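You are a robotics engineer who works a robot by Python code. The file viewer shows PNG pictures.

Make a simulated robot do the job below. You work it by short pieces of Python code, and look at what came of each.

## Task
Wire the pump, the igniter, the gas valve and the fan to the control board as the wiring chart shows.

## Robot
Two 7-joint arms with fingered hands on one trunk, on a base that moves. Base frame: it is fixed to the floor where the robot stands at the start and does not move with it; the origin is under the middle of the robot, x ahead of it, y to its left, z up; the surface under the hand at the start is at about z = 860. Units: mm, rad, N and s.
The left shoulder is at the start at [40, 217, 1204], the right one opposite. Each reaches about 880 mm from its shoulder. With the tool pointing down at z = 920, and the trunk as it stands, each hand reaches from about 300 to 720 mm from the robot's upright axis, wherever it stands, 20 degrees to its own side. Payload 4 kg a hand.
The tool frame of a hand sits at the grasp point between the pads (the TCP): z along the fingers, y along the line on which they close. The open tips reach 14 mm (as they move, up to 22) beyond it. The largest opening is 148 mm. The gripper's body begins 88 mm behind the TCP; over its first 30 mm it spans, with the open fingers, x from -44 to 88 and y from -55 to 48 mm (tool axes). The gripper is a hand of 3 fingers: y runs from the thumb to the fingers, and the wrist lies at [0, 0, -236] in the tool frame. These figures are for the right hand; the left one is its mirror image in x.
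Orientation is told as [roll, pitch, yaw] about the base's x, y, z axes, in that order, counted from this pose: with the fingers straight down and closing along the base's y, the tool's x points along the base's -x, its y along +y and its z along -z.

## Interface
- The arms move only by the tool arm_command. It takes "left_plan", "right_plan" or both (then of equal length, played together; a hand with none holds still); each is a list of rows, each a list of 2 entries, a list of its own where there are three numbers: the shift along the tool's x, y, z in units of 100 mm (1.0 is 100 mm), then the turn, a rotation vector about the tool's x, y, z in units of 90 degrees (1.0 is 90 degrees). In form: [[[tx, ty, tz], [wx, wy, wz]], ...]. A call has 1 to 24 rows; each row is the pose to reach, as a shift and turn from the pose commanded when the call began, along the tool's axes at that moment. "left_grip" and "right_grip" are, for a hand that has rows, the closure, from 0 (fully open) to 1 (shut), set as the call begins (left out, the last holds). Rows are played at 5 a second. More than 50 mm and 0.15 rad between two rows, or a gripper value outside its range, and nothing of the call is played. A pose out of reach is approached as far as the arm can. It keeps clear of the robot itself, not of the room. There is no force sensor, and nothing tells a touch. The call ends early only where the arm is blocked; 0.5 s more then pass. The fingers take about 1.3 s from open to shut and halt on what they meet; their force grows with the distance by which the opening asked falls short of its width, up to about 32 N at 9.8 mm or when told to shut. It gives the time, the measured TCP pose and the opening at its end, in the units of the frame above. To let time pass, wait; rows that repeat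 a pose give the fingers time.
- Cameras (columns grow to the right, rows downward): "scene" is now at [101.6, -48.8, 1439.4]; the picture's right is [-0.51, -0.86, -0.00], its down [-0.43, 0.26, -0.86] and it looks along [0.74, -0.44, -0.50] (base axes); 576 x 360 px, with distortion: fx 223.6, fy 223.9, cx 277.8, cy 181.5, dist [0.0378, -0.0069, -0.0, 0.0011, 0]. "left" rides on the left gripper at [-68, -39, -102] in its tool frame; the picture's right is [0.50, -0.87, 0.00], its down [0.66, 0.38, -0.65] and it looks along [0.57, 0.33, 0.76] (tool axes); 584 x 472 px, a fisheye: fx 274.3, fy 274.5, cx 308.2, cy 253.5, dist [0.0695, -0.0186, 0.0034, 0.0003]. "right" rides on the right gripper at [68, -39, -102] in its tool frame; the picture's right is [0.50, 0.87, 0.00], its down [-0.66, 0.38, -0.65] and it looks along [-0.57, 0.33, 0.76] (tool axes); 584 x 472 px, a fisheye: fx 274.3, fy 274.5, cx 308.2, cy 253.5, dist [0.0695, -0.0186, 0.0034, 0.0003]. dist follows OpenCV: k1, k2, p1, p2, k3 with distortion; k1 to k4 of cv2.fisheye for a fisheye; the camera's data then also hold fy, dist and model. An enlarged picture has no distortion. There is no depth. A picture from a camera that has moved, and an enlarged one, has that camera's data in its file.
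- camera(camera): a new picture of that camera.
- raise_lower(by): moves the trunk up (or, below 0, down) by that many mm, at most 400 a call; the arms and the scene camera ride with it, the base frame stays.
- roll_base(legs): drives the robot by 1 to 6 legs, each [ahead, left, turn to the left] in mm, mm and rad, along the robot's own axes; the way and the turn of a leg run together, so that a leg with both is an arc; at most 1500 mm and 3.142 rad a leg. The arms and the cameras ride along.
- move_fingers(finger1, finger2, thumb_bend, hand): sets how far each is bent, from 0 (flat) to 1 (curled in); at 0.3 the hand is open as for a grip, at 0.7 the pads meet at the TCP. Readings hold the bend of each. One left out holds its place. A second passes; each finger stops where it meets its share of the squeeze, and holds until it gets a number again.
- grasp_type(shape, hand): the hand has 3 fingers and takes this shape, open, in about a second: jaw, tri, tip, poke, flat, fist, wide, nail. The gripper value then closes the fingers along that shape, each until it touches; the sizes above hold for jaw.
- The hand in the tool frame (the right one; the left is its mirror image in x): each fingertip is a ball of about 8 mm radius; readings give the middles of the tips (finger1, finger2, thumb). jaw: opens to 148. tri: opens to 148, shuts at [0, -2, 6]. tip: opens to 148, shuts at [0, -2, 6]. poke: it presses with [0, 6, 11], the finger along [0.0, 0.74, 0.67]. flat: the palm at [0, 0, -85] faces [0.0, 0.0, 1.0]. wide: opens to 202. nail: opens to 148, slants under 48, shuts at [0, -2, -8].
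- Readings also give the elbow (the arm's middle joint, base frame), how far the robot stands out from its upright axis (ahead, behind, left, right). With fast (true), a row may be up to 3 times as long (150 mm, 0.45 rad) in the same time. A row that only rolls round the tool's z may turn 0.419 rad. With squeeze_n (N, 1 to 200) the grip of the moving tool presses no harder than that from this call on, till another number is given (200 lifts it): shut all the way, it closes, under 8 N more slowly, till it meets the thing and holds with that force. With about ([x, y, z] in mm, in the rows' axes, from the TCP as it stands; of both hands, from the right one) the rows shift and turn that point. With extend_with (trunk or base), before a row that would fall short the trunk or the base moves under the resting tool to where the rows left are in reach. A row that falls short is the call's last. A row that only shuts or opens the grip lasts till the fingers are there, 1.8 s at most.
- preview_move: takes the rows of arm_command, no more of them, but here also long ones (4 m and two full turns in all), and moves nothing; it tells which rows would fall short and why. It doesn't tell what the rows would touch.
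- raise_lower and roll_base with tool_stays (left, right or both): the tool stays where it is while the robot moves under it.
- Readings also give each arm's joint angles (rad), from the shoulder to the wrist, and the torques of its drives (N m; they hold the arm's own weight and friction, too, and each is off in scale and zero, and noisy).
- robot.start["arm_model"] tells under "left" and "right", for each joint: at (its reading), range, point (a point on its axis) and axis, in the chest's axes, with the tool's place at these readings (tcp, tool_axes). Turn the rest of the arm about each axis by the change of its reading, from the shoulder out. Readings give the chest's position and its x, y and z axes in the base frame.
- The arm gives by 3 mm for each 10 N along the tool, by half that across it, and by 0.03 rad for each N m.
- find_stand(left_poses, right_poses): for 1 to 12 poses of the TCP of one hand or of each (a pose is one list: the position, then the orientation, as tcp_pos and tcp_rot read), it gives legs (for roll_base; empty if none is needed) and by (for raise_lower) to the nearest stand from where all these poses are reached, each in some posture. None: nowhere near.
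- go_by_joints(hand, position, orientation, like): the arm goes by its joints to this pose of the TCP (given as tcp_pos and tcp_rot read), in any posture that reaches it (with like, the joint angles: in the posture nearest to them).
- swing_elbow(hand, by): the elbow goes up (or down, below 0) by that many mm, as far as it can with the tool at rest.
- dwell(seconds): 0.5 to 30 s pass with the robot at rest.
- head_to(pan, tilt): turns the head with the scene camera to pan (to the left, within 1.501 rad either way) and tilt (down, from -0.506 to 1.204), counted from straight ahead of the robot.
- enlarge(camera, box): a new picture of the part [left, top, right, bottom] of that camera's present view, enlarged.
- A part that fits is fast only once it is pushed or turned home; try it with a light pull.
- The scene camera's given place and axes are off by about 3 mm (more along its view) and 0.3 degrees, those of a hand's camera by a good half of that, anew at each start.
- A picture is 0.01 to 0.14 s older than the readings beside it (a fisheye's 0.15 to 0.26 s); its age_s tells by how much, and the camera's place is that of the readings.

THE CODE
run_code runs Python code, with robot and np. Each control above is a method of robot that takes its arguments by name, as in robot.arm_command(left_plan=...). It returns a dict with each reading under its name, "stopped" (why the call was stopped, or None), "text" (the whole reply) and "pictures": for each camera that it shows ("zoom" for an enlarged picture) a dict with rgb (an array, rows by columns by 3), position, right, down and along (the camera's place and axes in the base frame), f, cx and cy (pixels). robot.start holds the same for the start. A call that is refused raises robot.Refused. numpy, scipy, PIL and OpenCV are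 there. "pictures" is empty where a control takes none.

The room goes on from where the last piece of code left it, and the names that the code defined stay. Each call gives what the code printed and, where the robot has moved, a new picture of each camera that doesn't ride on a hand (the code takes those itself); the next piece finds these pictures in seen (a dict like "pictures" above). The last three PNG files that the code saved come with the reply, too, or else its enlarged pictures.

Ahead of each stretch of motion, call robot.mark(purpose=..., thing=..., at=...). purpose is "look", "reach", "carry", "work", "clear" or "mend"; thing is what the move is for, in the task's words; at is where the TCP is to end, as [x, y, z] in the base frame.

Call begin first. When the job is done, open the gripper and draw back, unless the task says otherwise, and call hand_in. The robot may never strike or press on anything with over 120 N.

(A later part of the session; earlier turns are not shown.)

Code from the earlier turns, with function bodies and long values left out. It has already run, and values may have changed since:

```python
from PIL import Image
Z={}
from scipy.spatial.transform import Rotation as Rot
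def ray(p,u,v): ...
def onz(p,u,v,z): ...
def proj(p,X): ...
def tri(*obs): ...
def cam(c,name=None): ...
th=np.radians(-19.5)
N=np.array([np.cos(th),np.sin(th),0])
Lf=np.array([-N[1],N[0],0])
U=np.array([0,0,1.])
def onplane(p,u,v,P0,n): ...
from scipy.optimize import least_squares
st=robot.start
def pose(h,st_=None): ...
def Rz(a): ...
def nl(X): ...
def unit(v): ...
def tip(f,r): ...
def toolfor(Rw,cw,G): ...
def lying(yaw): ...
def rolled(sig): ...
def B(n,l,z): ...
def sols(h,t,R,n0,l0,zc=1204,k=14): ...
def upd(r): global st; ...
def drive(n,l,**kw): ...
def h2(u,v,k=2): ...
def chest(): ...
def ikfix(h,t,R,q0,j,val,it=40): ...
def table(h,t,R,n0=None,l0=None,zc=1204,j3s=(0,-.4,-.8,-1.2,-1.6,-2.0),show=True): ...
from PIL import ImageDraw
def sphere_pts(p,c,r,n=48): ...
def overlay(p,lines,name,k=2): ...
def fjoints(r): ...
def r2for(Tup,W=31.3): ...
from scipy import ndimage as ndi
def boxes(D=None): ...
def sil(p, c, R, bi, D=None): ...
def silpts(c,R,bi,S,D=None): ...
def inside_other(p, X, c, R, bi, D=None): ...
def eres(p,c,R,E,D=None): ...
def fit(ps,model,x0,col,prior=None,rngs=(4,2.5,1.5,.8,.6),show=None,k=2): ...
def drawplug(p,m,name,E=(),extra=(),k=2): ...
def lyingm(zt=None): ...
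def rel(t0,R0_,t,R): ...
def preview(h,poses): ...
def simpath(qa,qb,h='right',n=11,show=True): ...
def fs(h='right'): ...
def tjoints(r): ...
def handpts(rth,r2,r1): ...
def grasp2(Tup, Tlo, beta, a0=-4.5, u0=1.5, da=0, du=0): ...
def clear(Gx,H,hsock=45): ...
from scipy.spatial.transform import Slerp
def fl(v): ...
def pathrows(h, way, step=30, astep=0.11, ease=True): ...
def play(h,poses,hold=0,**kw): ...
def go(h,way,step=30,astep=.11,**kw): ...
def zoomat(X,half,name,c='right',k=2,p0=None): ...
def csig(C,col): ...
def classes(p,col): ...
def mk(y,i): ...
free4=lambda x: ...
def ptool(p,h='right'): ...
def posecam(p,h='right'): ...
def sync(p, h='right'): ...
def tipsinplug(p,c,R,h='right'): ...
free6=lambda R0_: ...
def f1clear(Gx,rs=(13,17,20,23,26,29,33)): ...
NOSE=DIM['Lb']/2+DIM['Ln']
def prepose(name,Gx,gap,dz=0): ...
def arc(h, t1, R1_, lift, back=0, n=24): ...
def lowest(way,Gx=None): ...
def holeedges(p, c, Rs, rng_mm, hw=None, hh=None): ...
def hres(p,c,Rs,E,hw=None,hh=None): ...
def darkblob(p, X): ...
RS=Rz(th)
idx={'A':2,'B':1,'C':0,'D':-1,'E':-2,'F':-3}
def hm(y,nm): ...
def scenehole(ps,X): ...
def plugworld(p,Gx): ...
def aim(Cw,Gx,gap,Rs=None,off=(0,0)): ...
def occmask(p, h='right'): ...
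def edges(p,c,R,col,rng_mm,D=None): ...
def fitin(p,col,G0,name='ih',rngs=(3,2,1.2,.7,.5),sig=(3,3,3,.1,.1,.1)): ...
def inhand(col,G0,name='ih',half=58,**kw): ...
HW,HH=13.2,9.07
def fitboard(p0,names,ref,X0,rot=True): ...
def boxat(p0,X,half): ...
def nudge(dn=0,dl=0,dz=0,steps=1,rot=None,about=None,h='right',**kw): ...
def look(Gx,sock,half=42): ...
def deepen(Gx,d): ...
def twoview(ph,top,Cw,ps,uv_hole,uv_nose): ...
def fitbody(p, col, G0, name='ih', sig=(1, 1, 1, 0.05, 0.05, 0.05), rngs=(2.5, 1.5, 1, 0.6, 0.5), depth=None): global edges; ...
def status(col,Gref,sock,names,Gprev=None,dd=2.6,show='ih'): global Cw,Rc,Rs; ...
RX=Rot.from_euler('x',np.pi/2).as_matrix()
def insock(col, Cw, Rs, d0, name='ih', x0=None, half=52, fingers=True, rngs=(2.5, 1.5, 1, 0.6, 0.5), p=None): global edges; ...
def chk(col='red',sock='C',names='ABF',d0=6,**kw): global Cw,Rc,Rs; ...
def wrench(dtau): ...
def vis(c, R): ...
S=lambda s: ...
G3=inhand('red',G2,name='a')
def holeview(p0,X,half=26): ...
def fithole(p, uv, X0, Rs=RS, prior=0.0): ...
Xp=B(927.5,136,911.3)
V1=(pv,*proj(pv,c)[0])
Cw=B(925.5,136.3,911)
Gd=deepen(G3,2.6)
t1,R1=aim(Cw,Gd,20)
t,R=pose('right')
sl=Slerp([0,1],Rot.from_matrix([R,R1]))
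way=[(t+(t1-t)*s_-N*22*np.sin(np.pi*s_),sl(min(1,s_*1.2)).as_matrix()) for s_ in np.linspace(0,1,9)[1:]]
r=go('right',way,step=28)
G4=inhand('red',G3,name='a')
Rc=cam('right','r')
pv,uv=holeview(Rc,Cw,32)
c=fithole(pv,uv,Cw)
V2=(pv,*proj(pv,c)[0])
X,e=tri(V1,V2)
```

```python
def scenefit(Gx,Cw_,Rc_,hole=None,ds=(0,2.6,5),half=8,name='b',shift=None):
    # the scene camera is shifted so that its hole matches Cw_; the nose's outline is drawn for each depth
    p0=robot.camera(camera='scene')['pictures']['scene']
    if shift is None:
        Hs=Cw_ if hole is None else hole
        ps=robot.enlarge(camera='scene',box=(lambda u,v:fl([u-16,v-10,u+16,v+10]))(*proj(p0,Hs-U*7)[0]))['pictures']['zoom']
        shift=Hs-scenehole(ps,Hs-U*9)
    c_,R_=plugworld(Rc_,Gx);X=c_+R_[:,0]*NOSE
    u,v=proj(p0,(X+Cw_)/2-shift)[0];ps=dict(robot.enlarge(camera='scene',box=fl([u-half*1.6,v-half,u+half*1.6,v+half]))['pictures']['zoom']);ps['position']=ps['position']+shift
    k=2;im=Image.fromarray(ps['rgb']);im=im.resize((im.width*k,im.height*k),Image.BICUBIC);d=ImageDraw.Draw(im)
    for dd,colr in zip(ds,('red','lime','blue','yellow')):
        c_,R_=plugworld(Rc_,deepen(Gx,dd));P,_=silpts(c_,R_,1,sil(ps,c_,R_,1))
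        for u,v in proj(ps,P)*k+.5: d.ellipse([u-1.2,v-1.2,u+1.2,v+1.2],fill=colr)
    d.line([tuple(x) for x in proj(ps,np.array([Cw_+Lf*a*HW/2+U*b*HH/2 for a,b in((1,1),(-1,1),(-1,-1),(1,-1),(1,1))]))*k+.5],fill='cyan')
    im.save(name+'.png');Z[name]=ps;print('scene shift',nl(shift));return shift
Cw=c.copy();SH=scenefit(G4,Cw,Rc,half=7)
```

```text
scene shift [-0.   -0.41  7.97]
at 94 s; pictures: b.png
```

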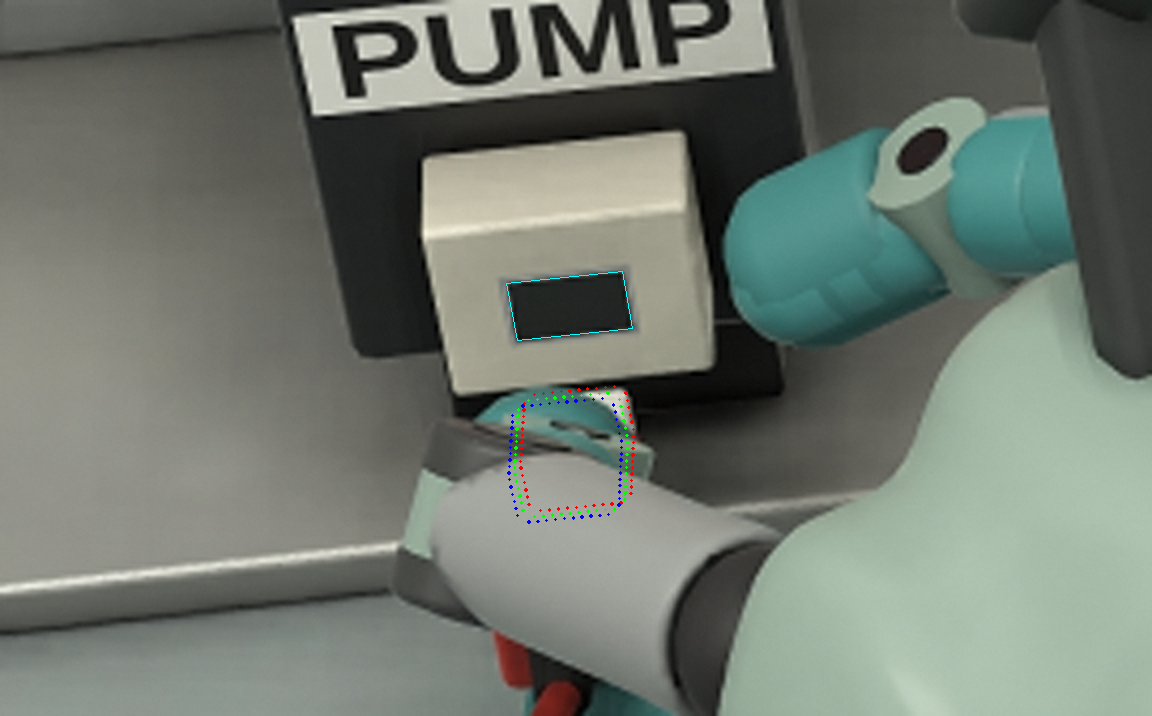

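```python
def sceneedge(ps,Gx,Rc_,segs,dd0=0):
    # bright nose against darker ground: offset (mm, outward) of the seen edge from the model's, and the depth that it asks for
    g=ps['rgb'].astype(float).mean(2)**2.2
    for nm,pts_,nv in segs:
        def P(dd,o=0):
            c_,R_=plugworld(Rc_,deepen(Gx,dd));return proj(ps,c_+(np.array(pts_)+np.array(nv)*o)@R_.T)
        uv=P(dd0);tg=unit(uv[-1]-uv[0]);n2=np.array([tg[1],-tg[0]]);n2*=np.sign(n2@(P(dd0,1)-uv).mean(0));ts=np.arange(-10,10.01,.25)
        prof=np.mean([ndi.map_coordinates(g,(q_+np.outer(ts,n2))[:,::-1].T,order=1) for q_ in uv],0)**(1/2.2);gr=np.gradient(ndi.gaussian_filter1d(prof,3));i=np.argmin(gr)
        s_=n2@(P(dd0+1)-uv).mean(0);print(nm,'edge at %.2f px, px per mm depth %.2f -> dd %.1f'%(ts[i],s_,dd0+ts[i]/s_),prof[::6].round())
SEG=[('top',[[22.5,3.62,u] for u in np.linspace(2.5,4.5,5)],[.7,.7,0]),('right',[[a,3.2,5.7] for a in np.linspace(18.5,21.3,5)],[0,0,1])]
sceneedge(Z['b'],G4,Rc,SEG)
im=Image.open('b.png').crop((540,340,720,460)).resize((1080,720),Image.BICUBIC);im.save('b.png')
c_,R_=plugworld(Rc,G4);print('turn',np.degrees(Rz(-th)@Rot.from_matrix(R_@(RS@RX).T).as_rotvec()))
```

```text
top edge at -1.25 px, px per mm depth -1.07 -> dd 1.2 [150. 166. 185. 199. 217. 184. 103.  32.   9.  50. 118. 148. 145. 146.]
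right edge at 2.75 px, px per mm depth -1.16 -> dd -2.4 [167. 174. 185. 200. 207. 199. 185. 151. 113.  52.  11.  15.  15.  15.]
turn [-1.09  0.89 -2.05]
at 94 s; pictures: b.png
```

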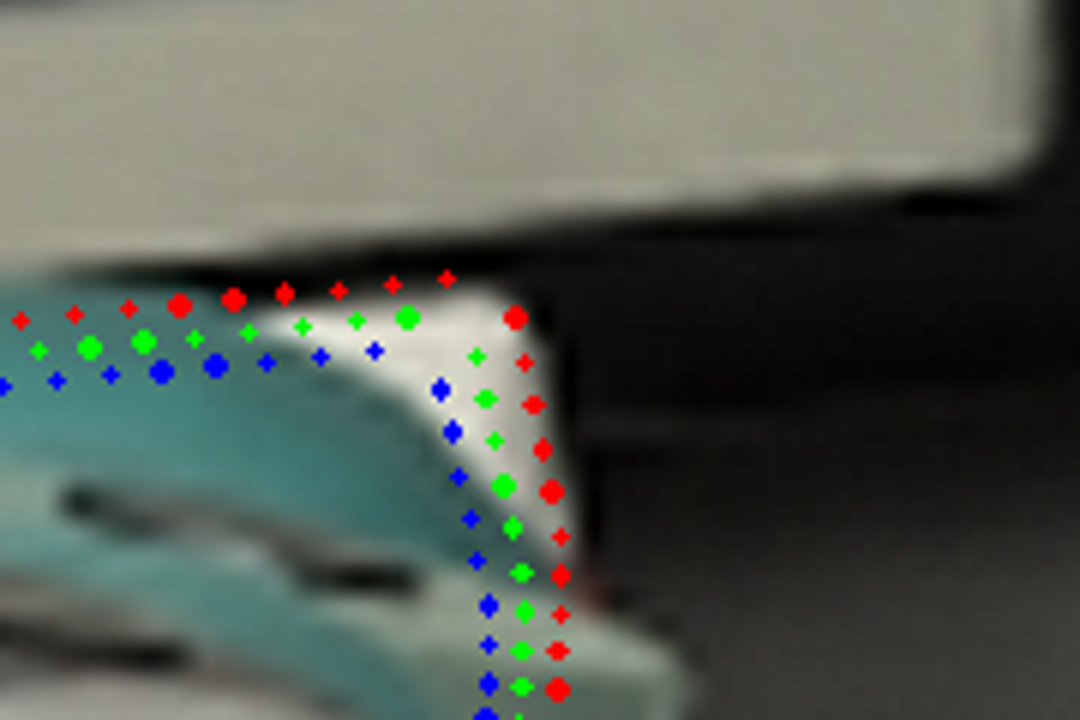

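```python
def holenow(Cw_,p0,half=32,w=1.0):
    # the hole again, partly hidden: only its depth along the ray is taken from before
    p=robot.enlarge(camera='right',box=boxat(p0,Cw_,half))['pictures']['zoom'];c=Cw_.copy();d=unit(c-p['position'])
    for rg in(2.2,1.2,.6,.4):
        E=holeedges(p,c,RS,rg);r_=least_squares(lambda y:np.r_[hres(p,y,RS,E),(y-Cw_)@d*w,(y-Cw_)*.01],c,loss='soft_l1',f_scale=max(.1,rg/6));c=r_.x
    cnt={}
    for e_ in E:k_='lr'[int(e_[0][1]<0)] if abs(e_[0][1])==1 else 'tb'[int(e_[0][2]<0)];cnt[k_]=cnt.get(k_,0)+1
    print('hole',cnt,'rms %.3f'%np.sqrt(np.mean(r_.fun[:-4]**2)),nl(c),'moved',nl(c-Cw_));return c
def rep(Gx,dd=0):
    c_,R_=plugworld(Rc,deepen(Gx,dd));e=nl(c_+R_[:,0]*NOSE-Cw);print('nose - hole',e,'turn',np.degrees(Rz(-th)@Rot.from_matrix(R_@(RS@RX).T).as_rotvec()));return e
G4=deepen(G4,.3);sync(Rc);t1,R1=aim(Cw,G4,3.0)
robot.mark(purpose='carry',thing='second plug of the red lead, into the pump socket',at=fl(t1))
r=go('right',[(t1,R1)],step=7);print(r['stopped'])
G6=inhand('red',G4,name='a');Rc=cam('right','r');Cw=holenow(Cw,Rc);rep(G4);rep(G6)
SH=scenefit(G4,Cw,Rc,half=7,ds=(-2,0,2))
```

```text
t 95.3 at [891.1  123.75 926.5 ] err [-0.94  0.54 -0.4 ] rot err deg [-0.05  0.19  0.05] q [ 0.63 -0.02 -0.47  1.2   0.8  -0.67  2.05] elbow z 980.8
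None
fit n [75] rms [0.07]
plug in tool [-10.19   3.18  14.91] turn [ 0.43 -0.14  0.9 ] tips in plug [ 20.99  23.44  27.86  -6.24 -12.5    2.78  -3.7   16.18   2.21]
hole {'l': 8, 'r': 10, 't': 11, 'b': 3} rms 0.075 [925.42 133.52 913.38] moved [1.39 0.35 1.02]
nose - hole [-2.95  0.65 -1.61] turn [-0.05  0.03  0.11]
nose - hole [-3.17  0.45 -0.94] turn [ 0.38 -0.87 -0.03]
Traceback (most recent call last):
  File "code101", line 16, in <module>
    SH=scenefit(G4,Cw,Rc,half=7,ds=(-2,0,2))
  File "code99", line 10, in scenefit
    u,v=proj(p0,(X+Cw_)/2-shift)[0];ps=dict(robot.enlarge(camera='scene',box=fl([u-half*1.6,v-half,u+half*1.6,v+half]))['pictures']['zoom']);ps['position']=ps['position']+shift
                                            ~~~~~~~~~~~~~^^^^^^^^^^^^^^^^^^^^^^^^^^^^^^^^^^^^^^^^^^^^^^^^^^^^^^^^^^^^^^
Refused: 1113673519550.4727 is not a number from 0 to 576
at 95 s; pictures: scene, araw.png, a0.png, r.png
```

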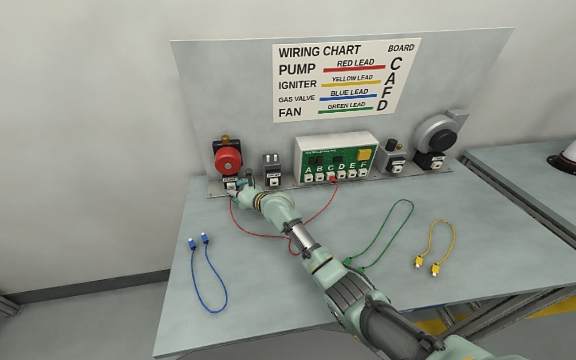

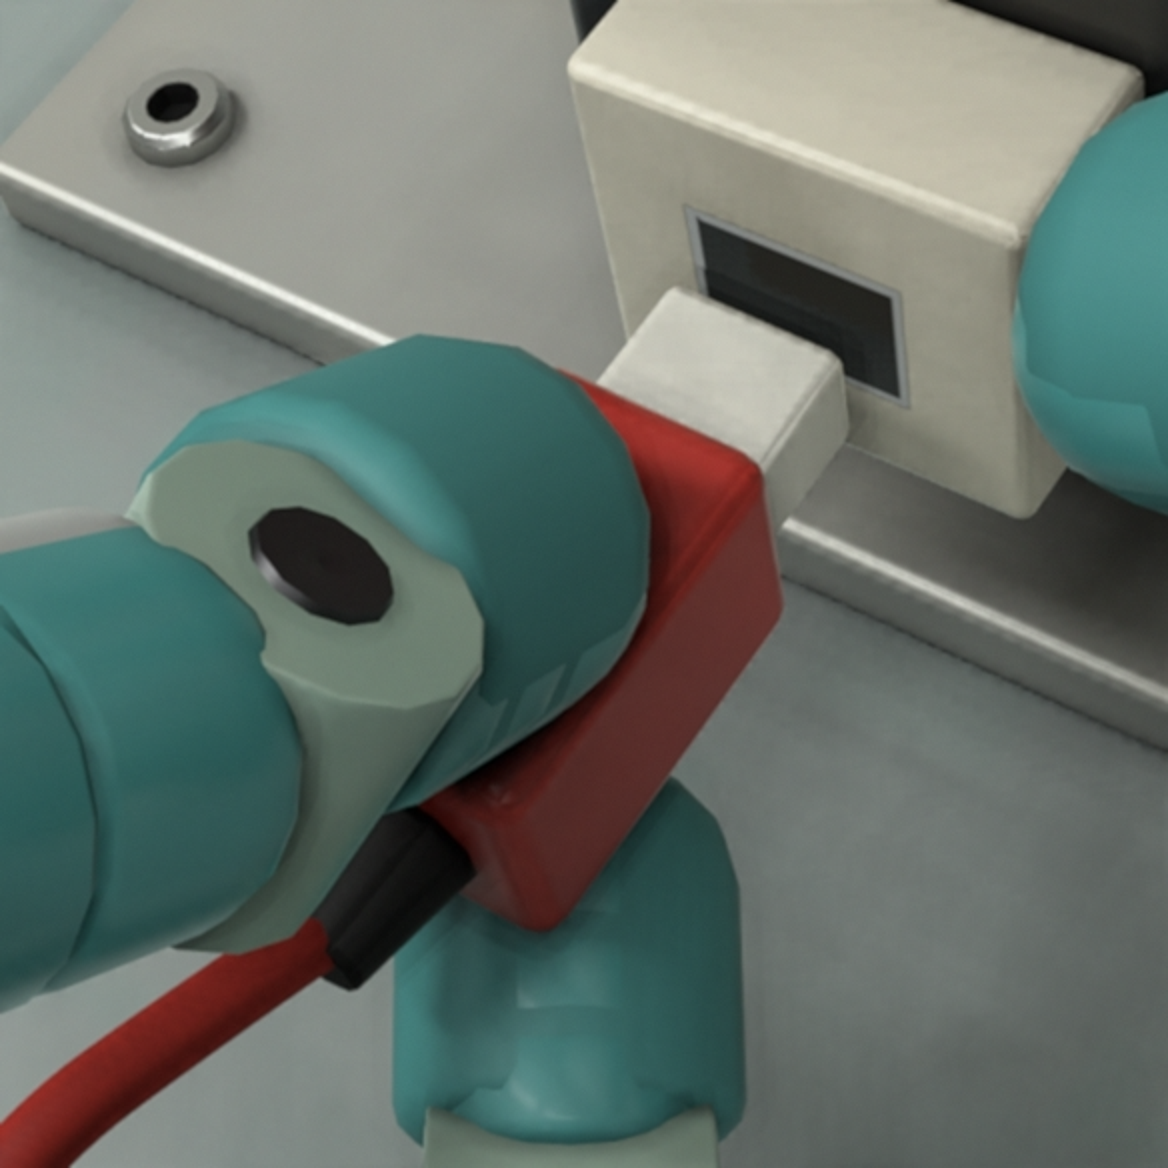

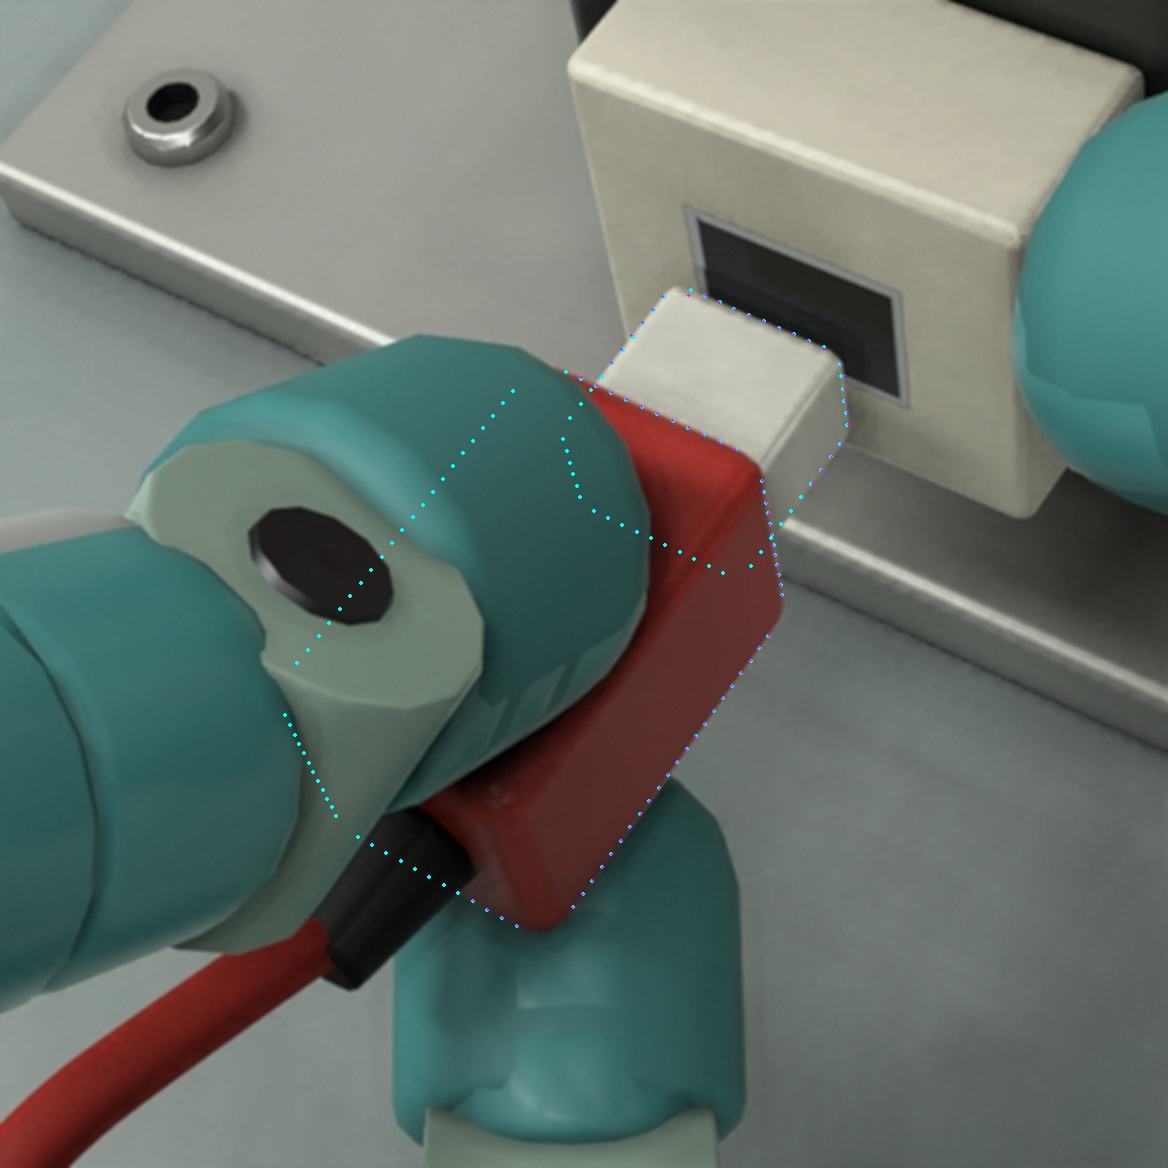

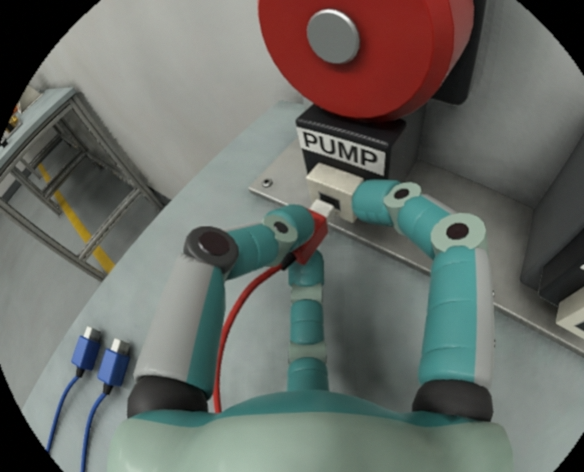

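```python
def scenehole2(X,p0=None):
    p0=p0 or robot.camera(camera='scene')['pictures']['scene']
    ps=robot.enlarge(camera='scene',box=(lambda u,v:fl([u-11.2,v-7,u+11.2,v+7]))(*proj(p0,X)[0]))['pictures']['zoom'];c=X.copy()
    for rg in(3.5,2,1.2,.6):
        E=holeedges(ps,c,RS,rg);c=c+RS[:,1:]@least_squares(lambda d:np.r_[hres(ps,c+RS[:,1:]@d,RS,E),d*.02],[0,0],loss='soft_l1',f_scale=.2).x
    cnt={}
    for e_ in E:k_='lr'[int(e_[0][1]<0)] if abs(e_[0][1])==1 else 'tb'[int(e_[0][2]<0)];cnt[k_]=cnt.get(k_,0)+1
    print('scene hole',cnt);return c
def crop(name,X,ps,w=110,out=None):
    u,v=proj(ps,X)[0]*2;Image.open(name+'.png').crop((int(u-w),int(v-w*.65),int(u+w),int(v+w*.65))).resize((1100,715),Image.BICUBIC).save((out or name)+'.png')
holenow(Cw,Rc,w=0)
SH=Cw-scenehole2(Cw-SH)
scenefit(G6,Cw,Rc,half=7,ds=(-2,0,2),shift=SH);crop('b',Cw-N*2,Z['b'])
```

```text
hole {'l': 10, 'r': 10, 't': 11, 'b': 3} rms 0.117 [926.49 134.32 911.8 ] moved [ 1.07  0.8  -1.58]
scene hole {'l': 3, 'r': 9, 't': 11}
scene shift [-0.   -0.21 10.17]
at 95 s; pictures: b.png
```

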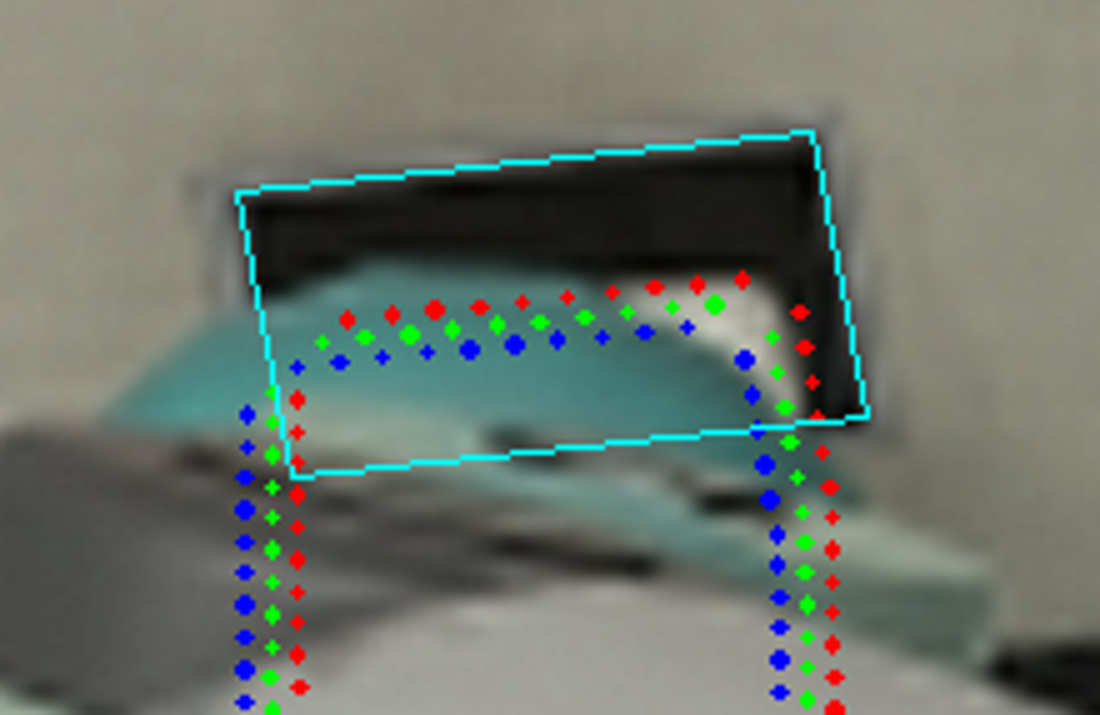

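```python
Cw=Cw+np.array(B(0.8,0.6,-1.2));rep(G6)
tq0=np.array(st['right_joint torques'])
robot.mark(purpose='work',thing='red plug into the pump socket',at=fl(pose('right')[0]+N*10.5))
r=nudge(dn=10.5,steps=4);print(r['stopped'],'force',wrench(np.array(st['right_joint torques'])-tq0))
Rc=cam('right','r');p=zoomat(Cw-N*12,52,'araw',p0=Rc)
G7=fitbody(p,'red',G6,name='a');rep(G6);rep(G7)
```

```text
nose - hole [-3.97 -0.15  0.26] turn [ 0.38 -0.87 -0.03]
t 96.6 at [901.64 121.86 926.2 ] err [ 0.04 -1.89 -0.3 ] rot err deg [0. 0. 0.] q [ 0.66 -0.02 -0.48  1.14  0.83 -0.64  2.02] elbow z 988.5
None force [ 4.85  2.21 -1.95]
fit n [41] rms [0.06]
shift (a,up,right) [-3.09 -0.98 -0.52] turn [-0.71  1.58 -0.18]
nose - hole [ 4.88 -1.77  1.53] turn [ 0.4  -0.84 -0.11]
nose - hole [ 1.8  -0.62  0.43] turn [-0.32 -0.66  1.46]
at 97 s; pictures: scene, r.png, araw.png, a0.png
```

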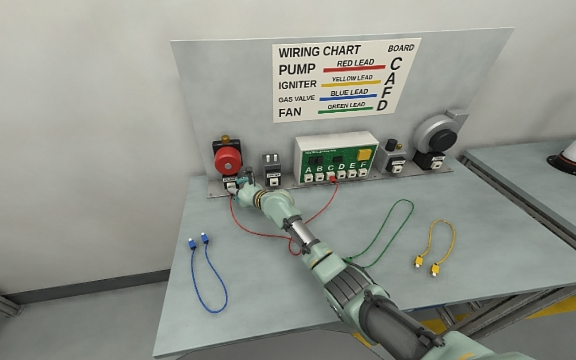

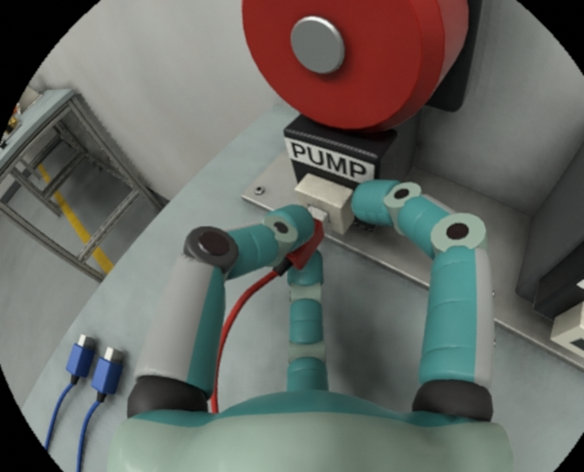

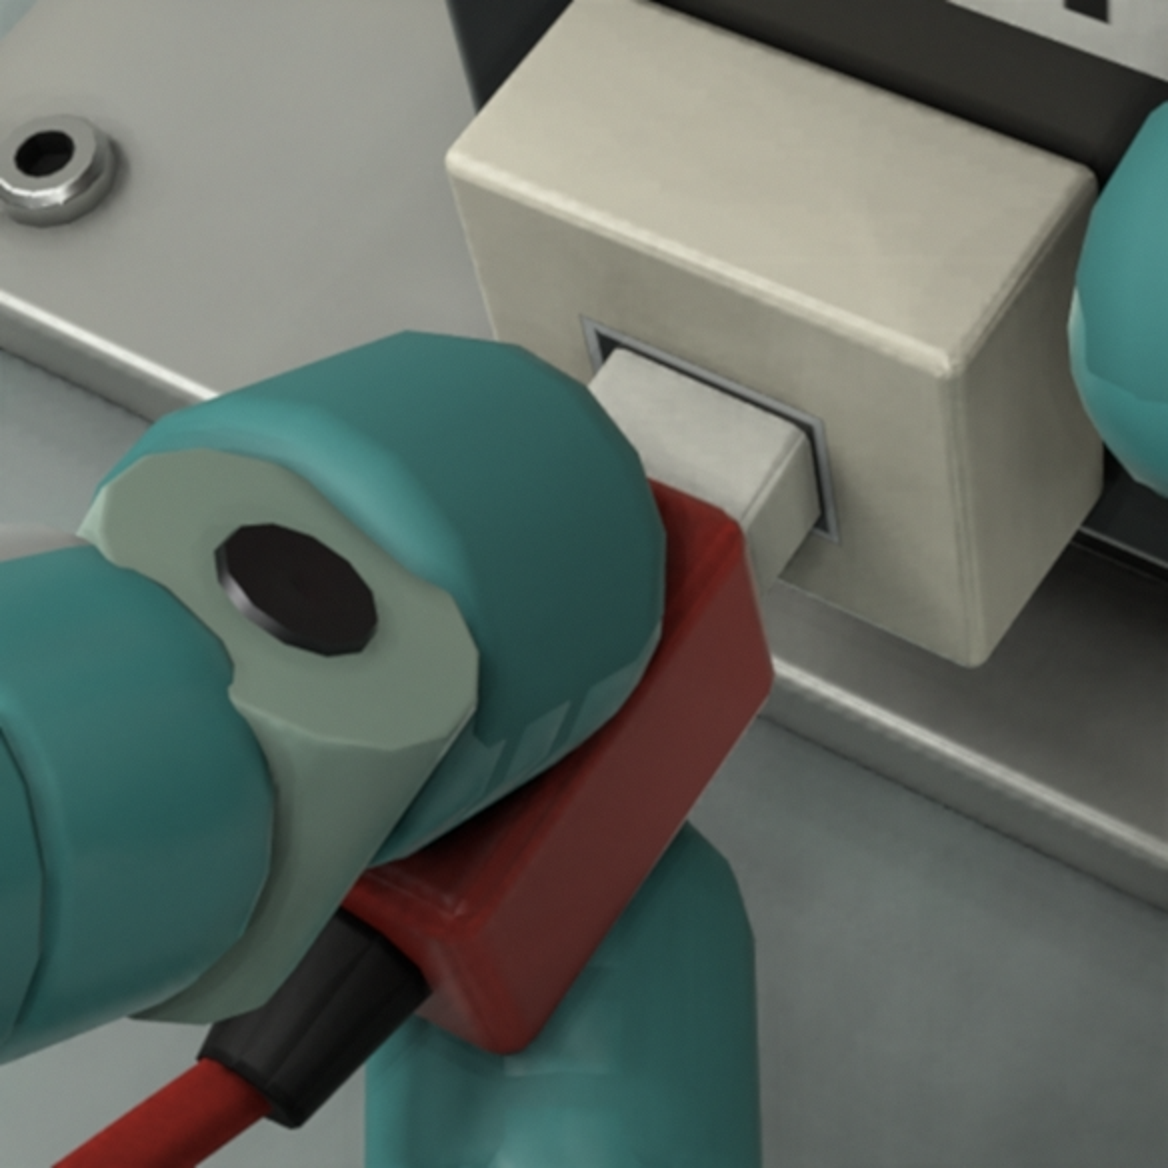

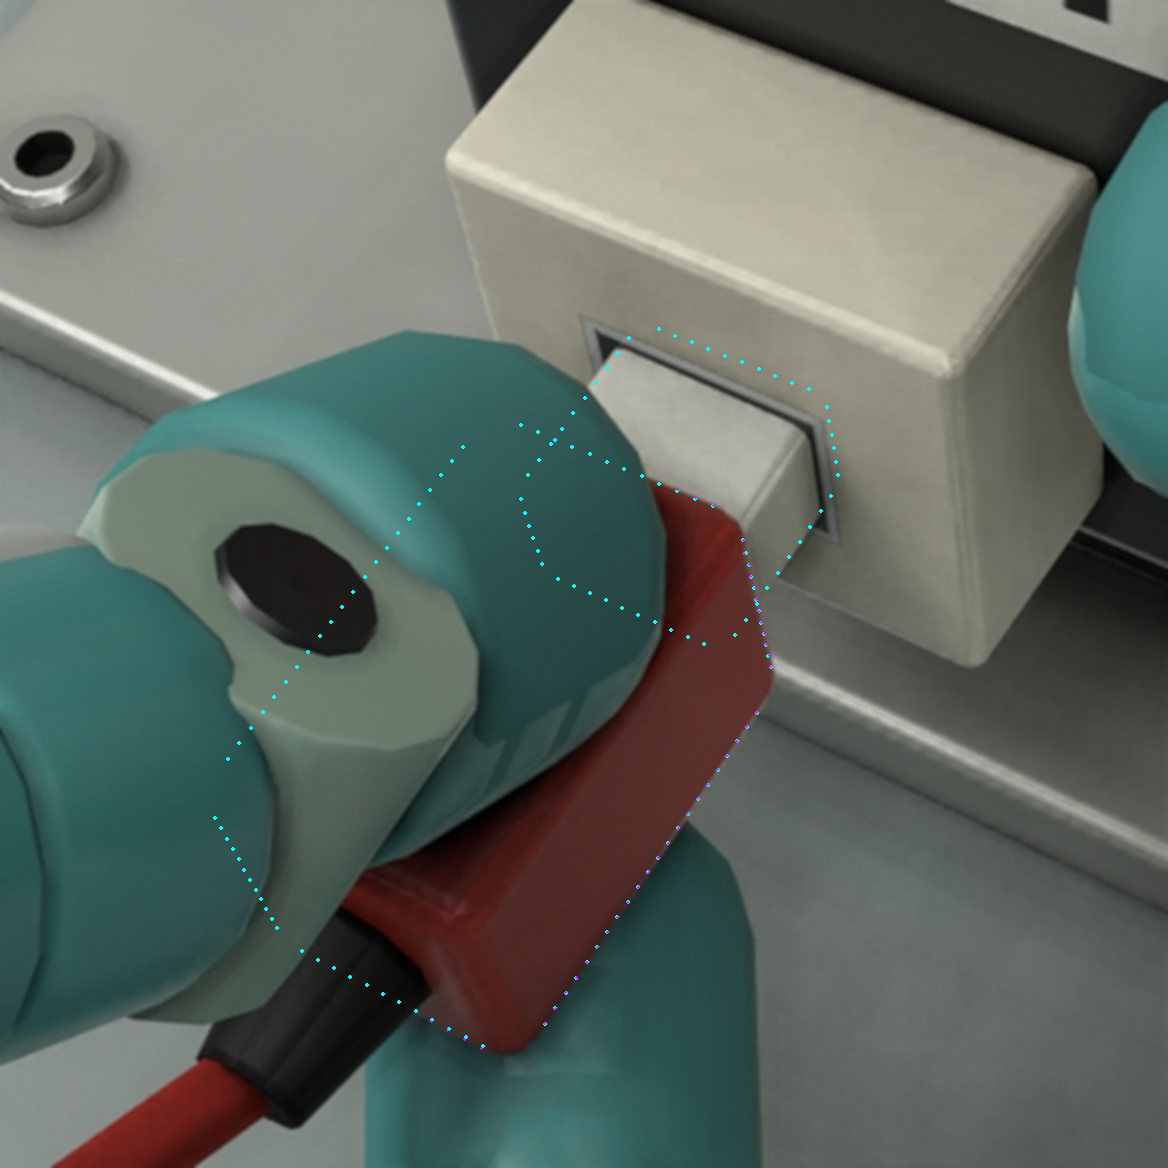

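```python
tq1=np.array(st['right_joint torques'])
r=upd(robot.move_fingers(finger1=0.61,finger2=0.80,hand='right'));print(st['right_bend'],st['right_fingertips'],'force',wrench(np.array(st['right_joint torques'])-tq0))
Rc=cam('right','r');p=zoomat(Cw-N*12,52,'araw',p0=Rc)
G8=fitbody(p,'red',G7,name='a');rep(G8)
```

```text
[0.61, 0.61, 0.7] [[22.0, 11.7, 5.9], [-17.8, 9.0, 10.9], [0.0, -6.0, 5.3]] force [ 2.4   0.32 -0.31]
fit n [40] rms [0.12]
shift (a,up,right) [-0.4  -0.1   0.05] turn [-4.82 -0.32  0.77]
nose - hole [ 1.72 -1.   -1.08] turn [-5.26 -1.44  1.21]
at 98 s; pictures: scene, r.png, araw.png, a0.png
```

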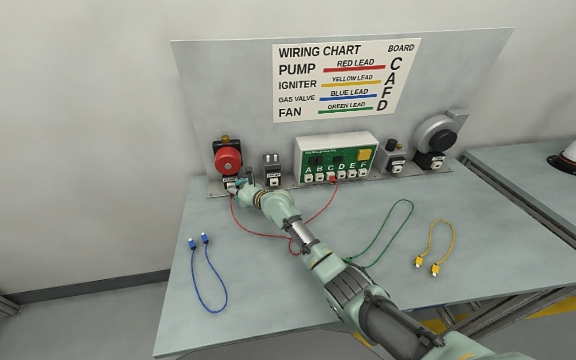

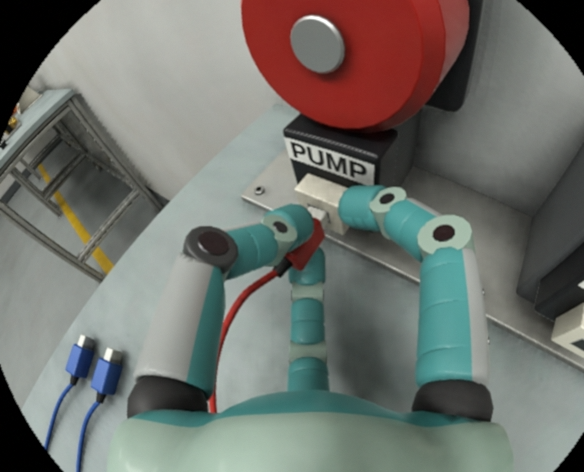

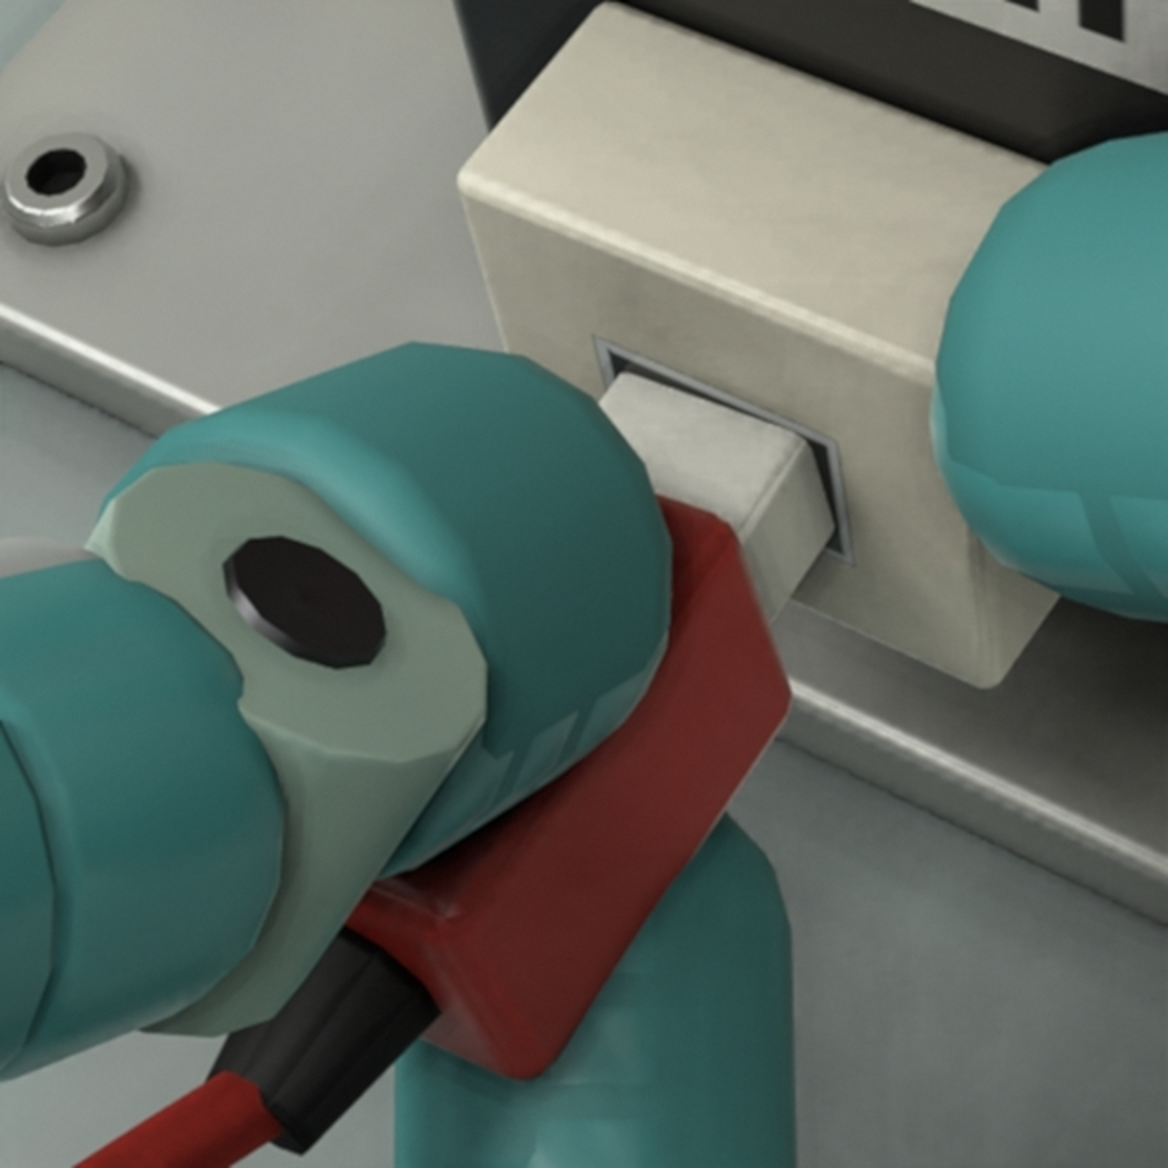

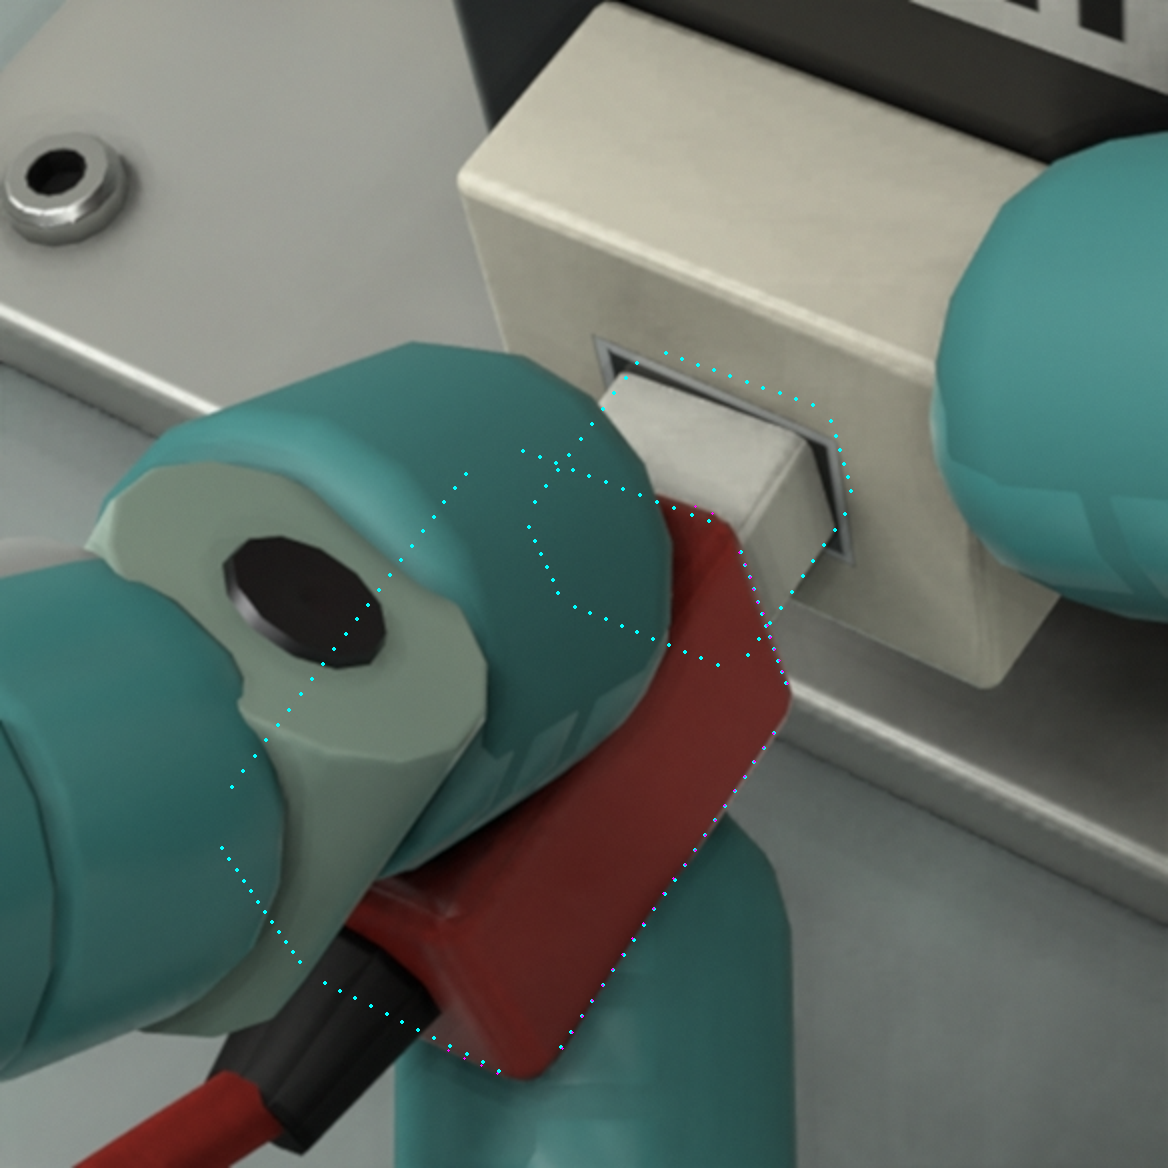

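```python
r=nudge(dn=3,rot=(7,0.8,-0.8),about=G8[1]+G8[0][:,0]*NOSE,steps=2);print('force',wrench(np.array(st['right_joint torques'])-tq0),st['right_fingertips'])
Rc=cam('right','r');p=zoomat(Cw-N*12,52,'araw',p0=Rc)
G9=fitbody(p,'red',G8,name='a');rep(G9)
```

```text
t 98.5 at [903.39 121.42 925.7 ] err [-0.69  0.75  0.55] rot err deg [0.05 0.23 0.55] q [ 0.67 -0.   -0.5   1.09  0.99 -0.54  1.93] elbow z 989.6
force [ 6.97  1.06 -0.6 ] [[22.0, 11.7, 5.9], [-17.8, 9.0, 10.9], [0.4, -6.4, 5.5]]
fit n [40] rms [0.13]
shift (a,up,right) [-0.36  0.02 -0.1 ] turn [-1.8  -0.51 -0.34]
nose - hole [2.74 0.28 0.02] turn [ 0.06 -0.09  0.32]
at 98 s; pictures: scene, r.png, araw.png, a0.png
```

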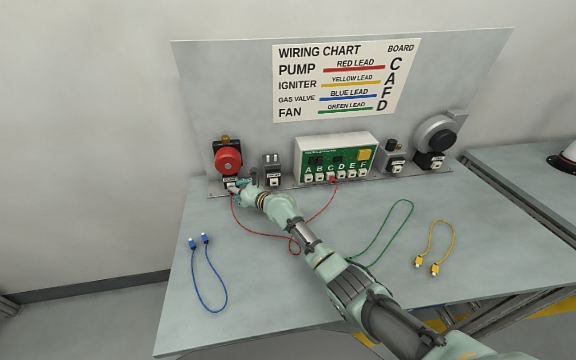

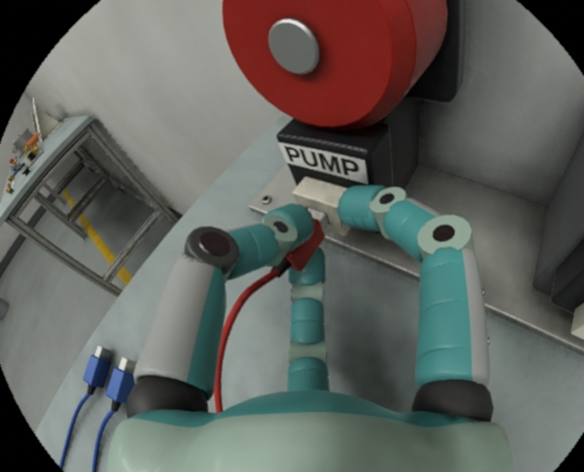

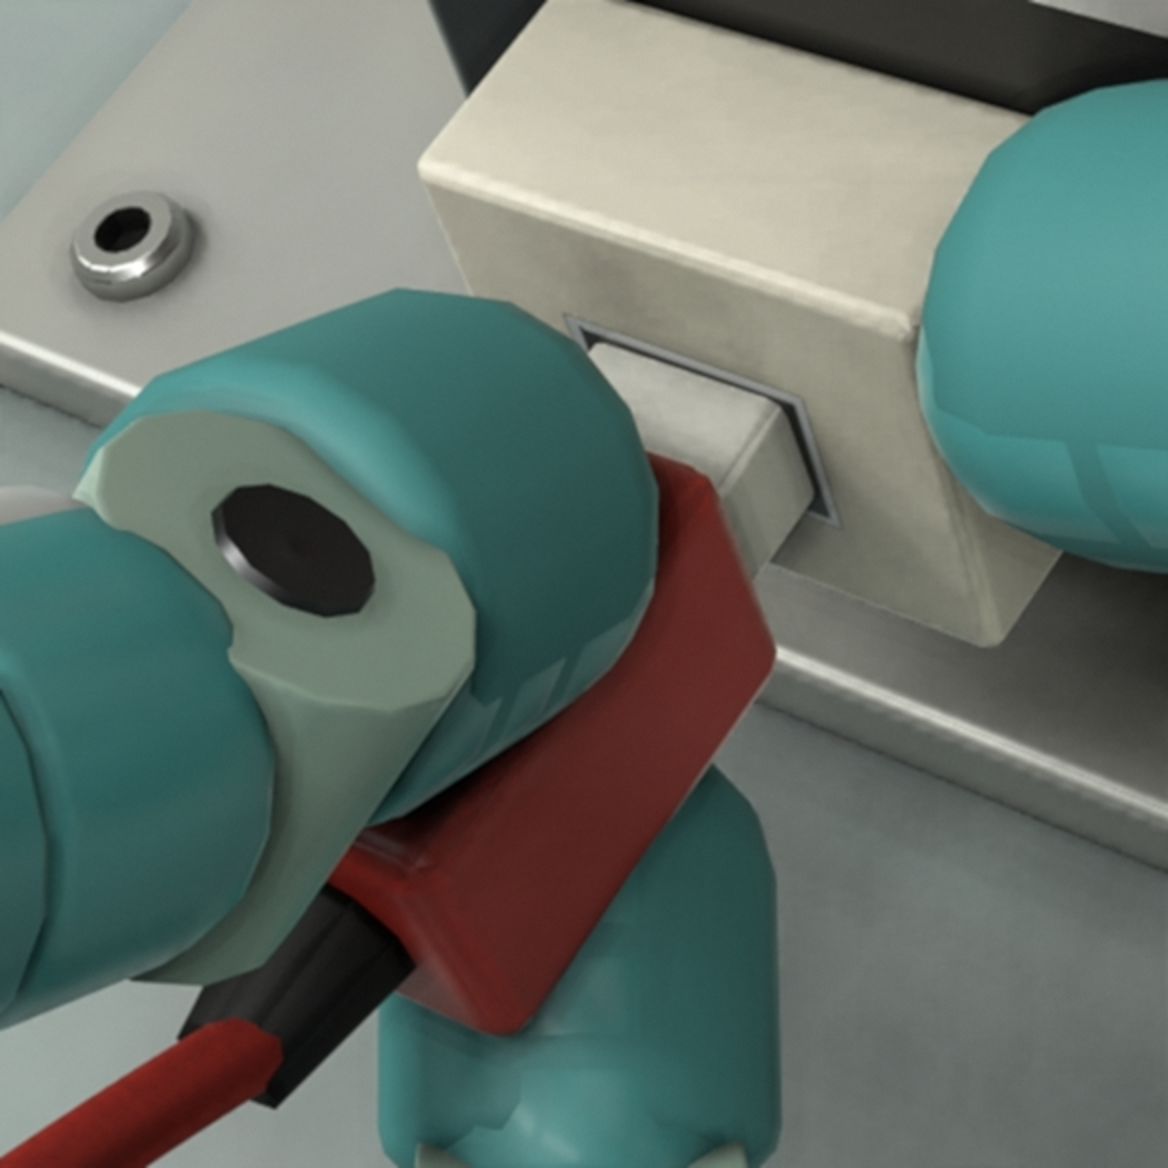

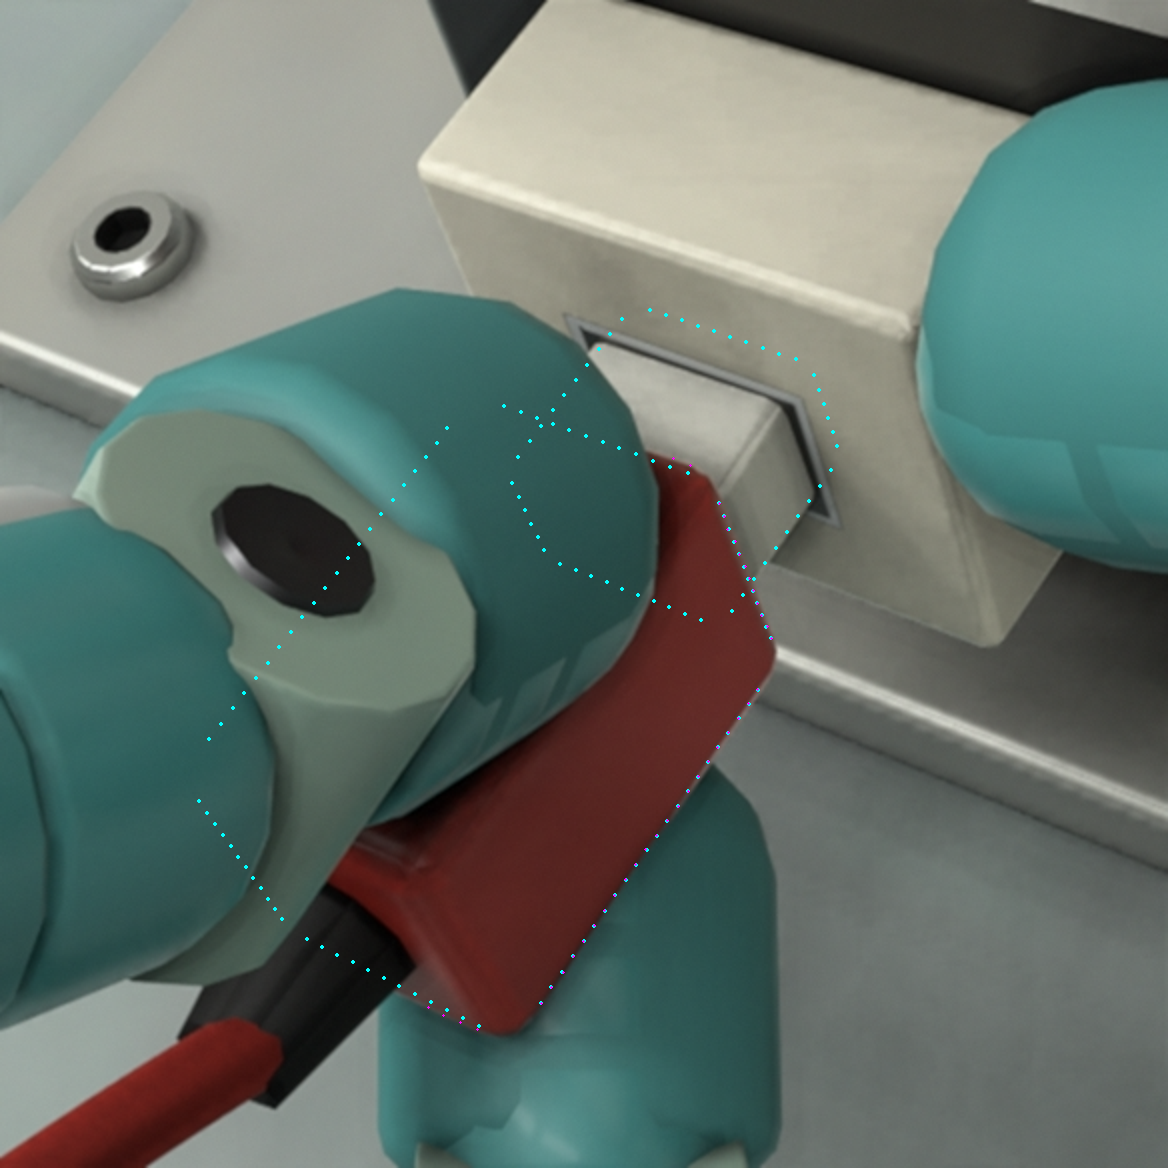

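```python
r=nudge(dn=8,steps=3);print('force',wrench(np.array(st['right_joint torques'])-tq0),st['right_fingertips'])
Rc=cam('right','r');p=zoomat(Cw-N*12,52,'araw',p0=Rc)
G10=fitbody(p,'red',G9,name='a');rep(G10)
```

```text
t 99.6 at [910.12 121.58 924.3 ] err [-1.27  0.16 -1.4 ] rot err deg [ 0.1  -0.04 -0.15] q [ 0.69 -0.   -0.52  1.04  1.04 -0.51  1.89] elbow z 996.3
force [ 7.68  0.26 -0.73] [[19.9, 11.0, 4.8], [-17.5, 9.4, 10.5], [-0.1, -6.8, 6.0]]
fit n [18] rms [0.2]
shift (a,up,right) [-0.05  0.27 -0.43] turn [0.79 3.19 1.87]
nose - hole [9.32 1.93 0.43] turn [ 0.88 -2.    3.52]
at 100 s; pictures: scene, r.png, araw.png, a0.png
```

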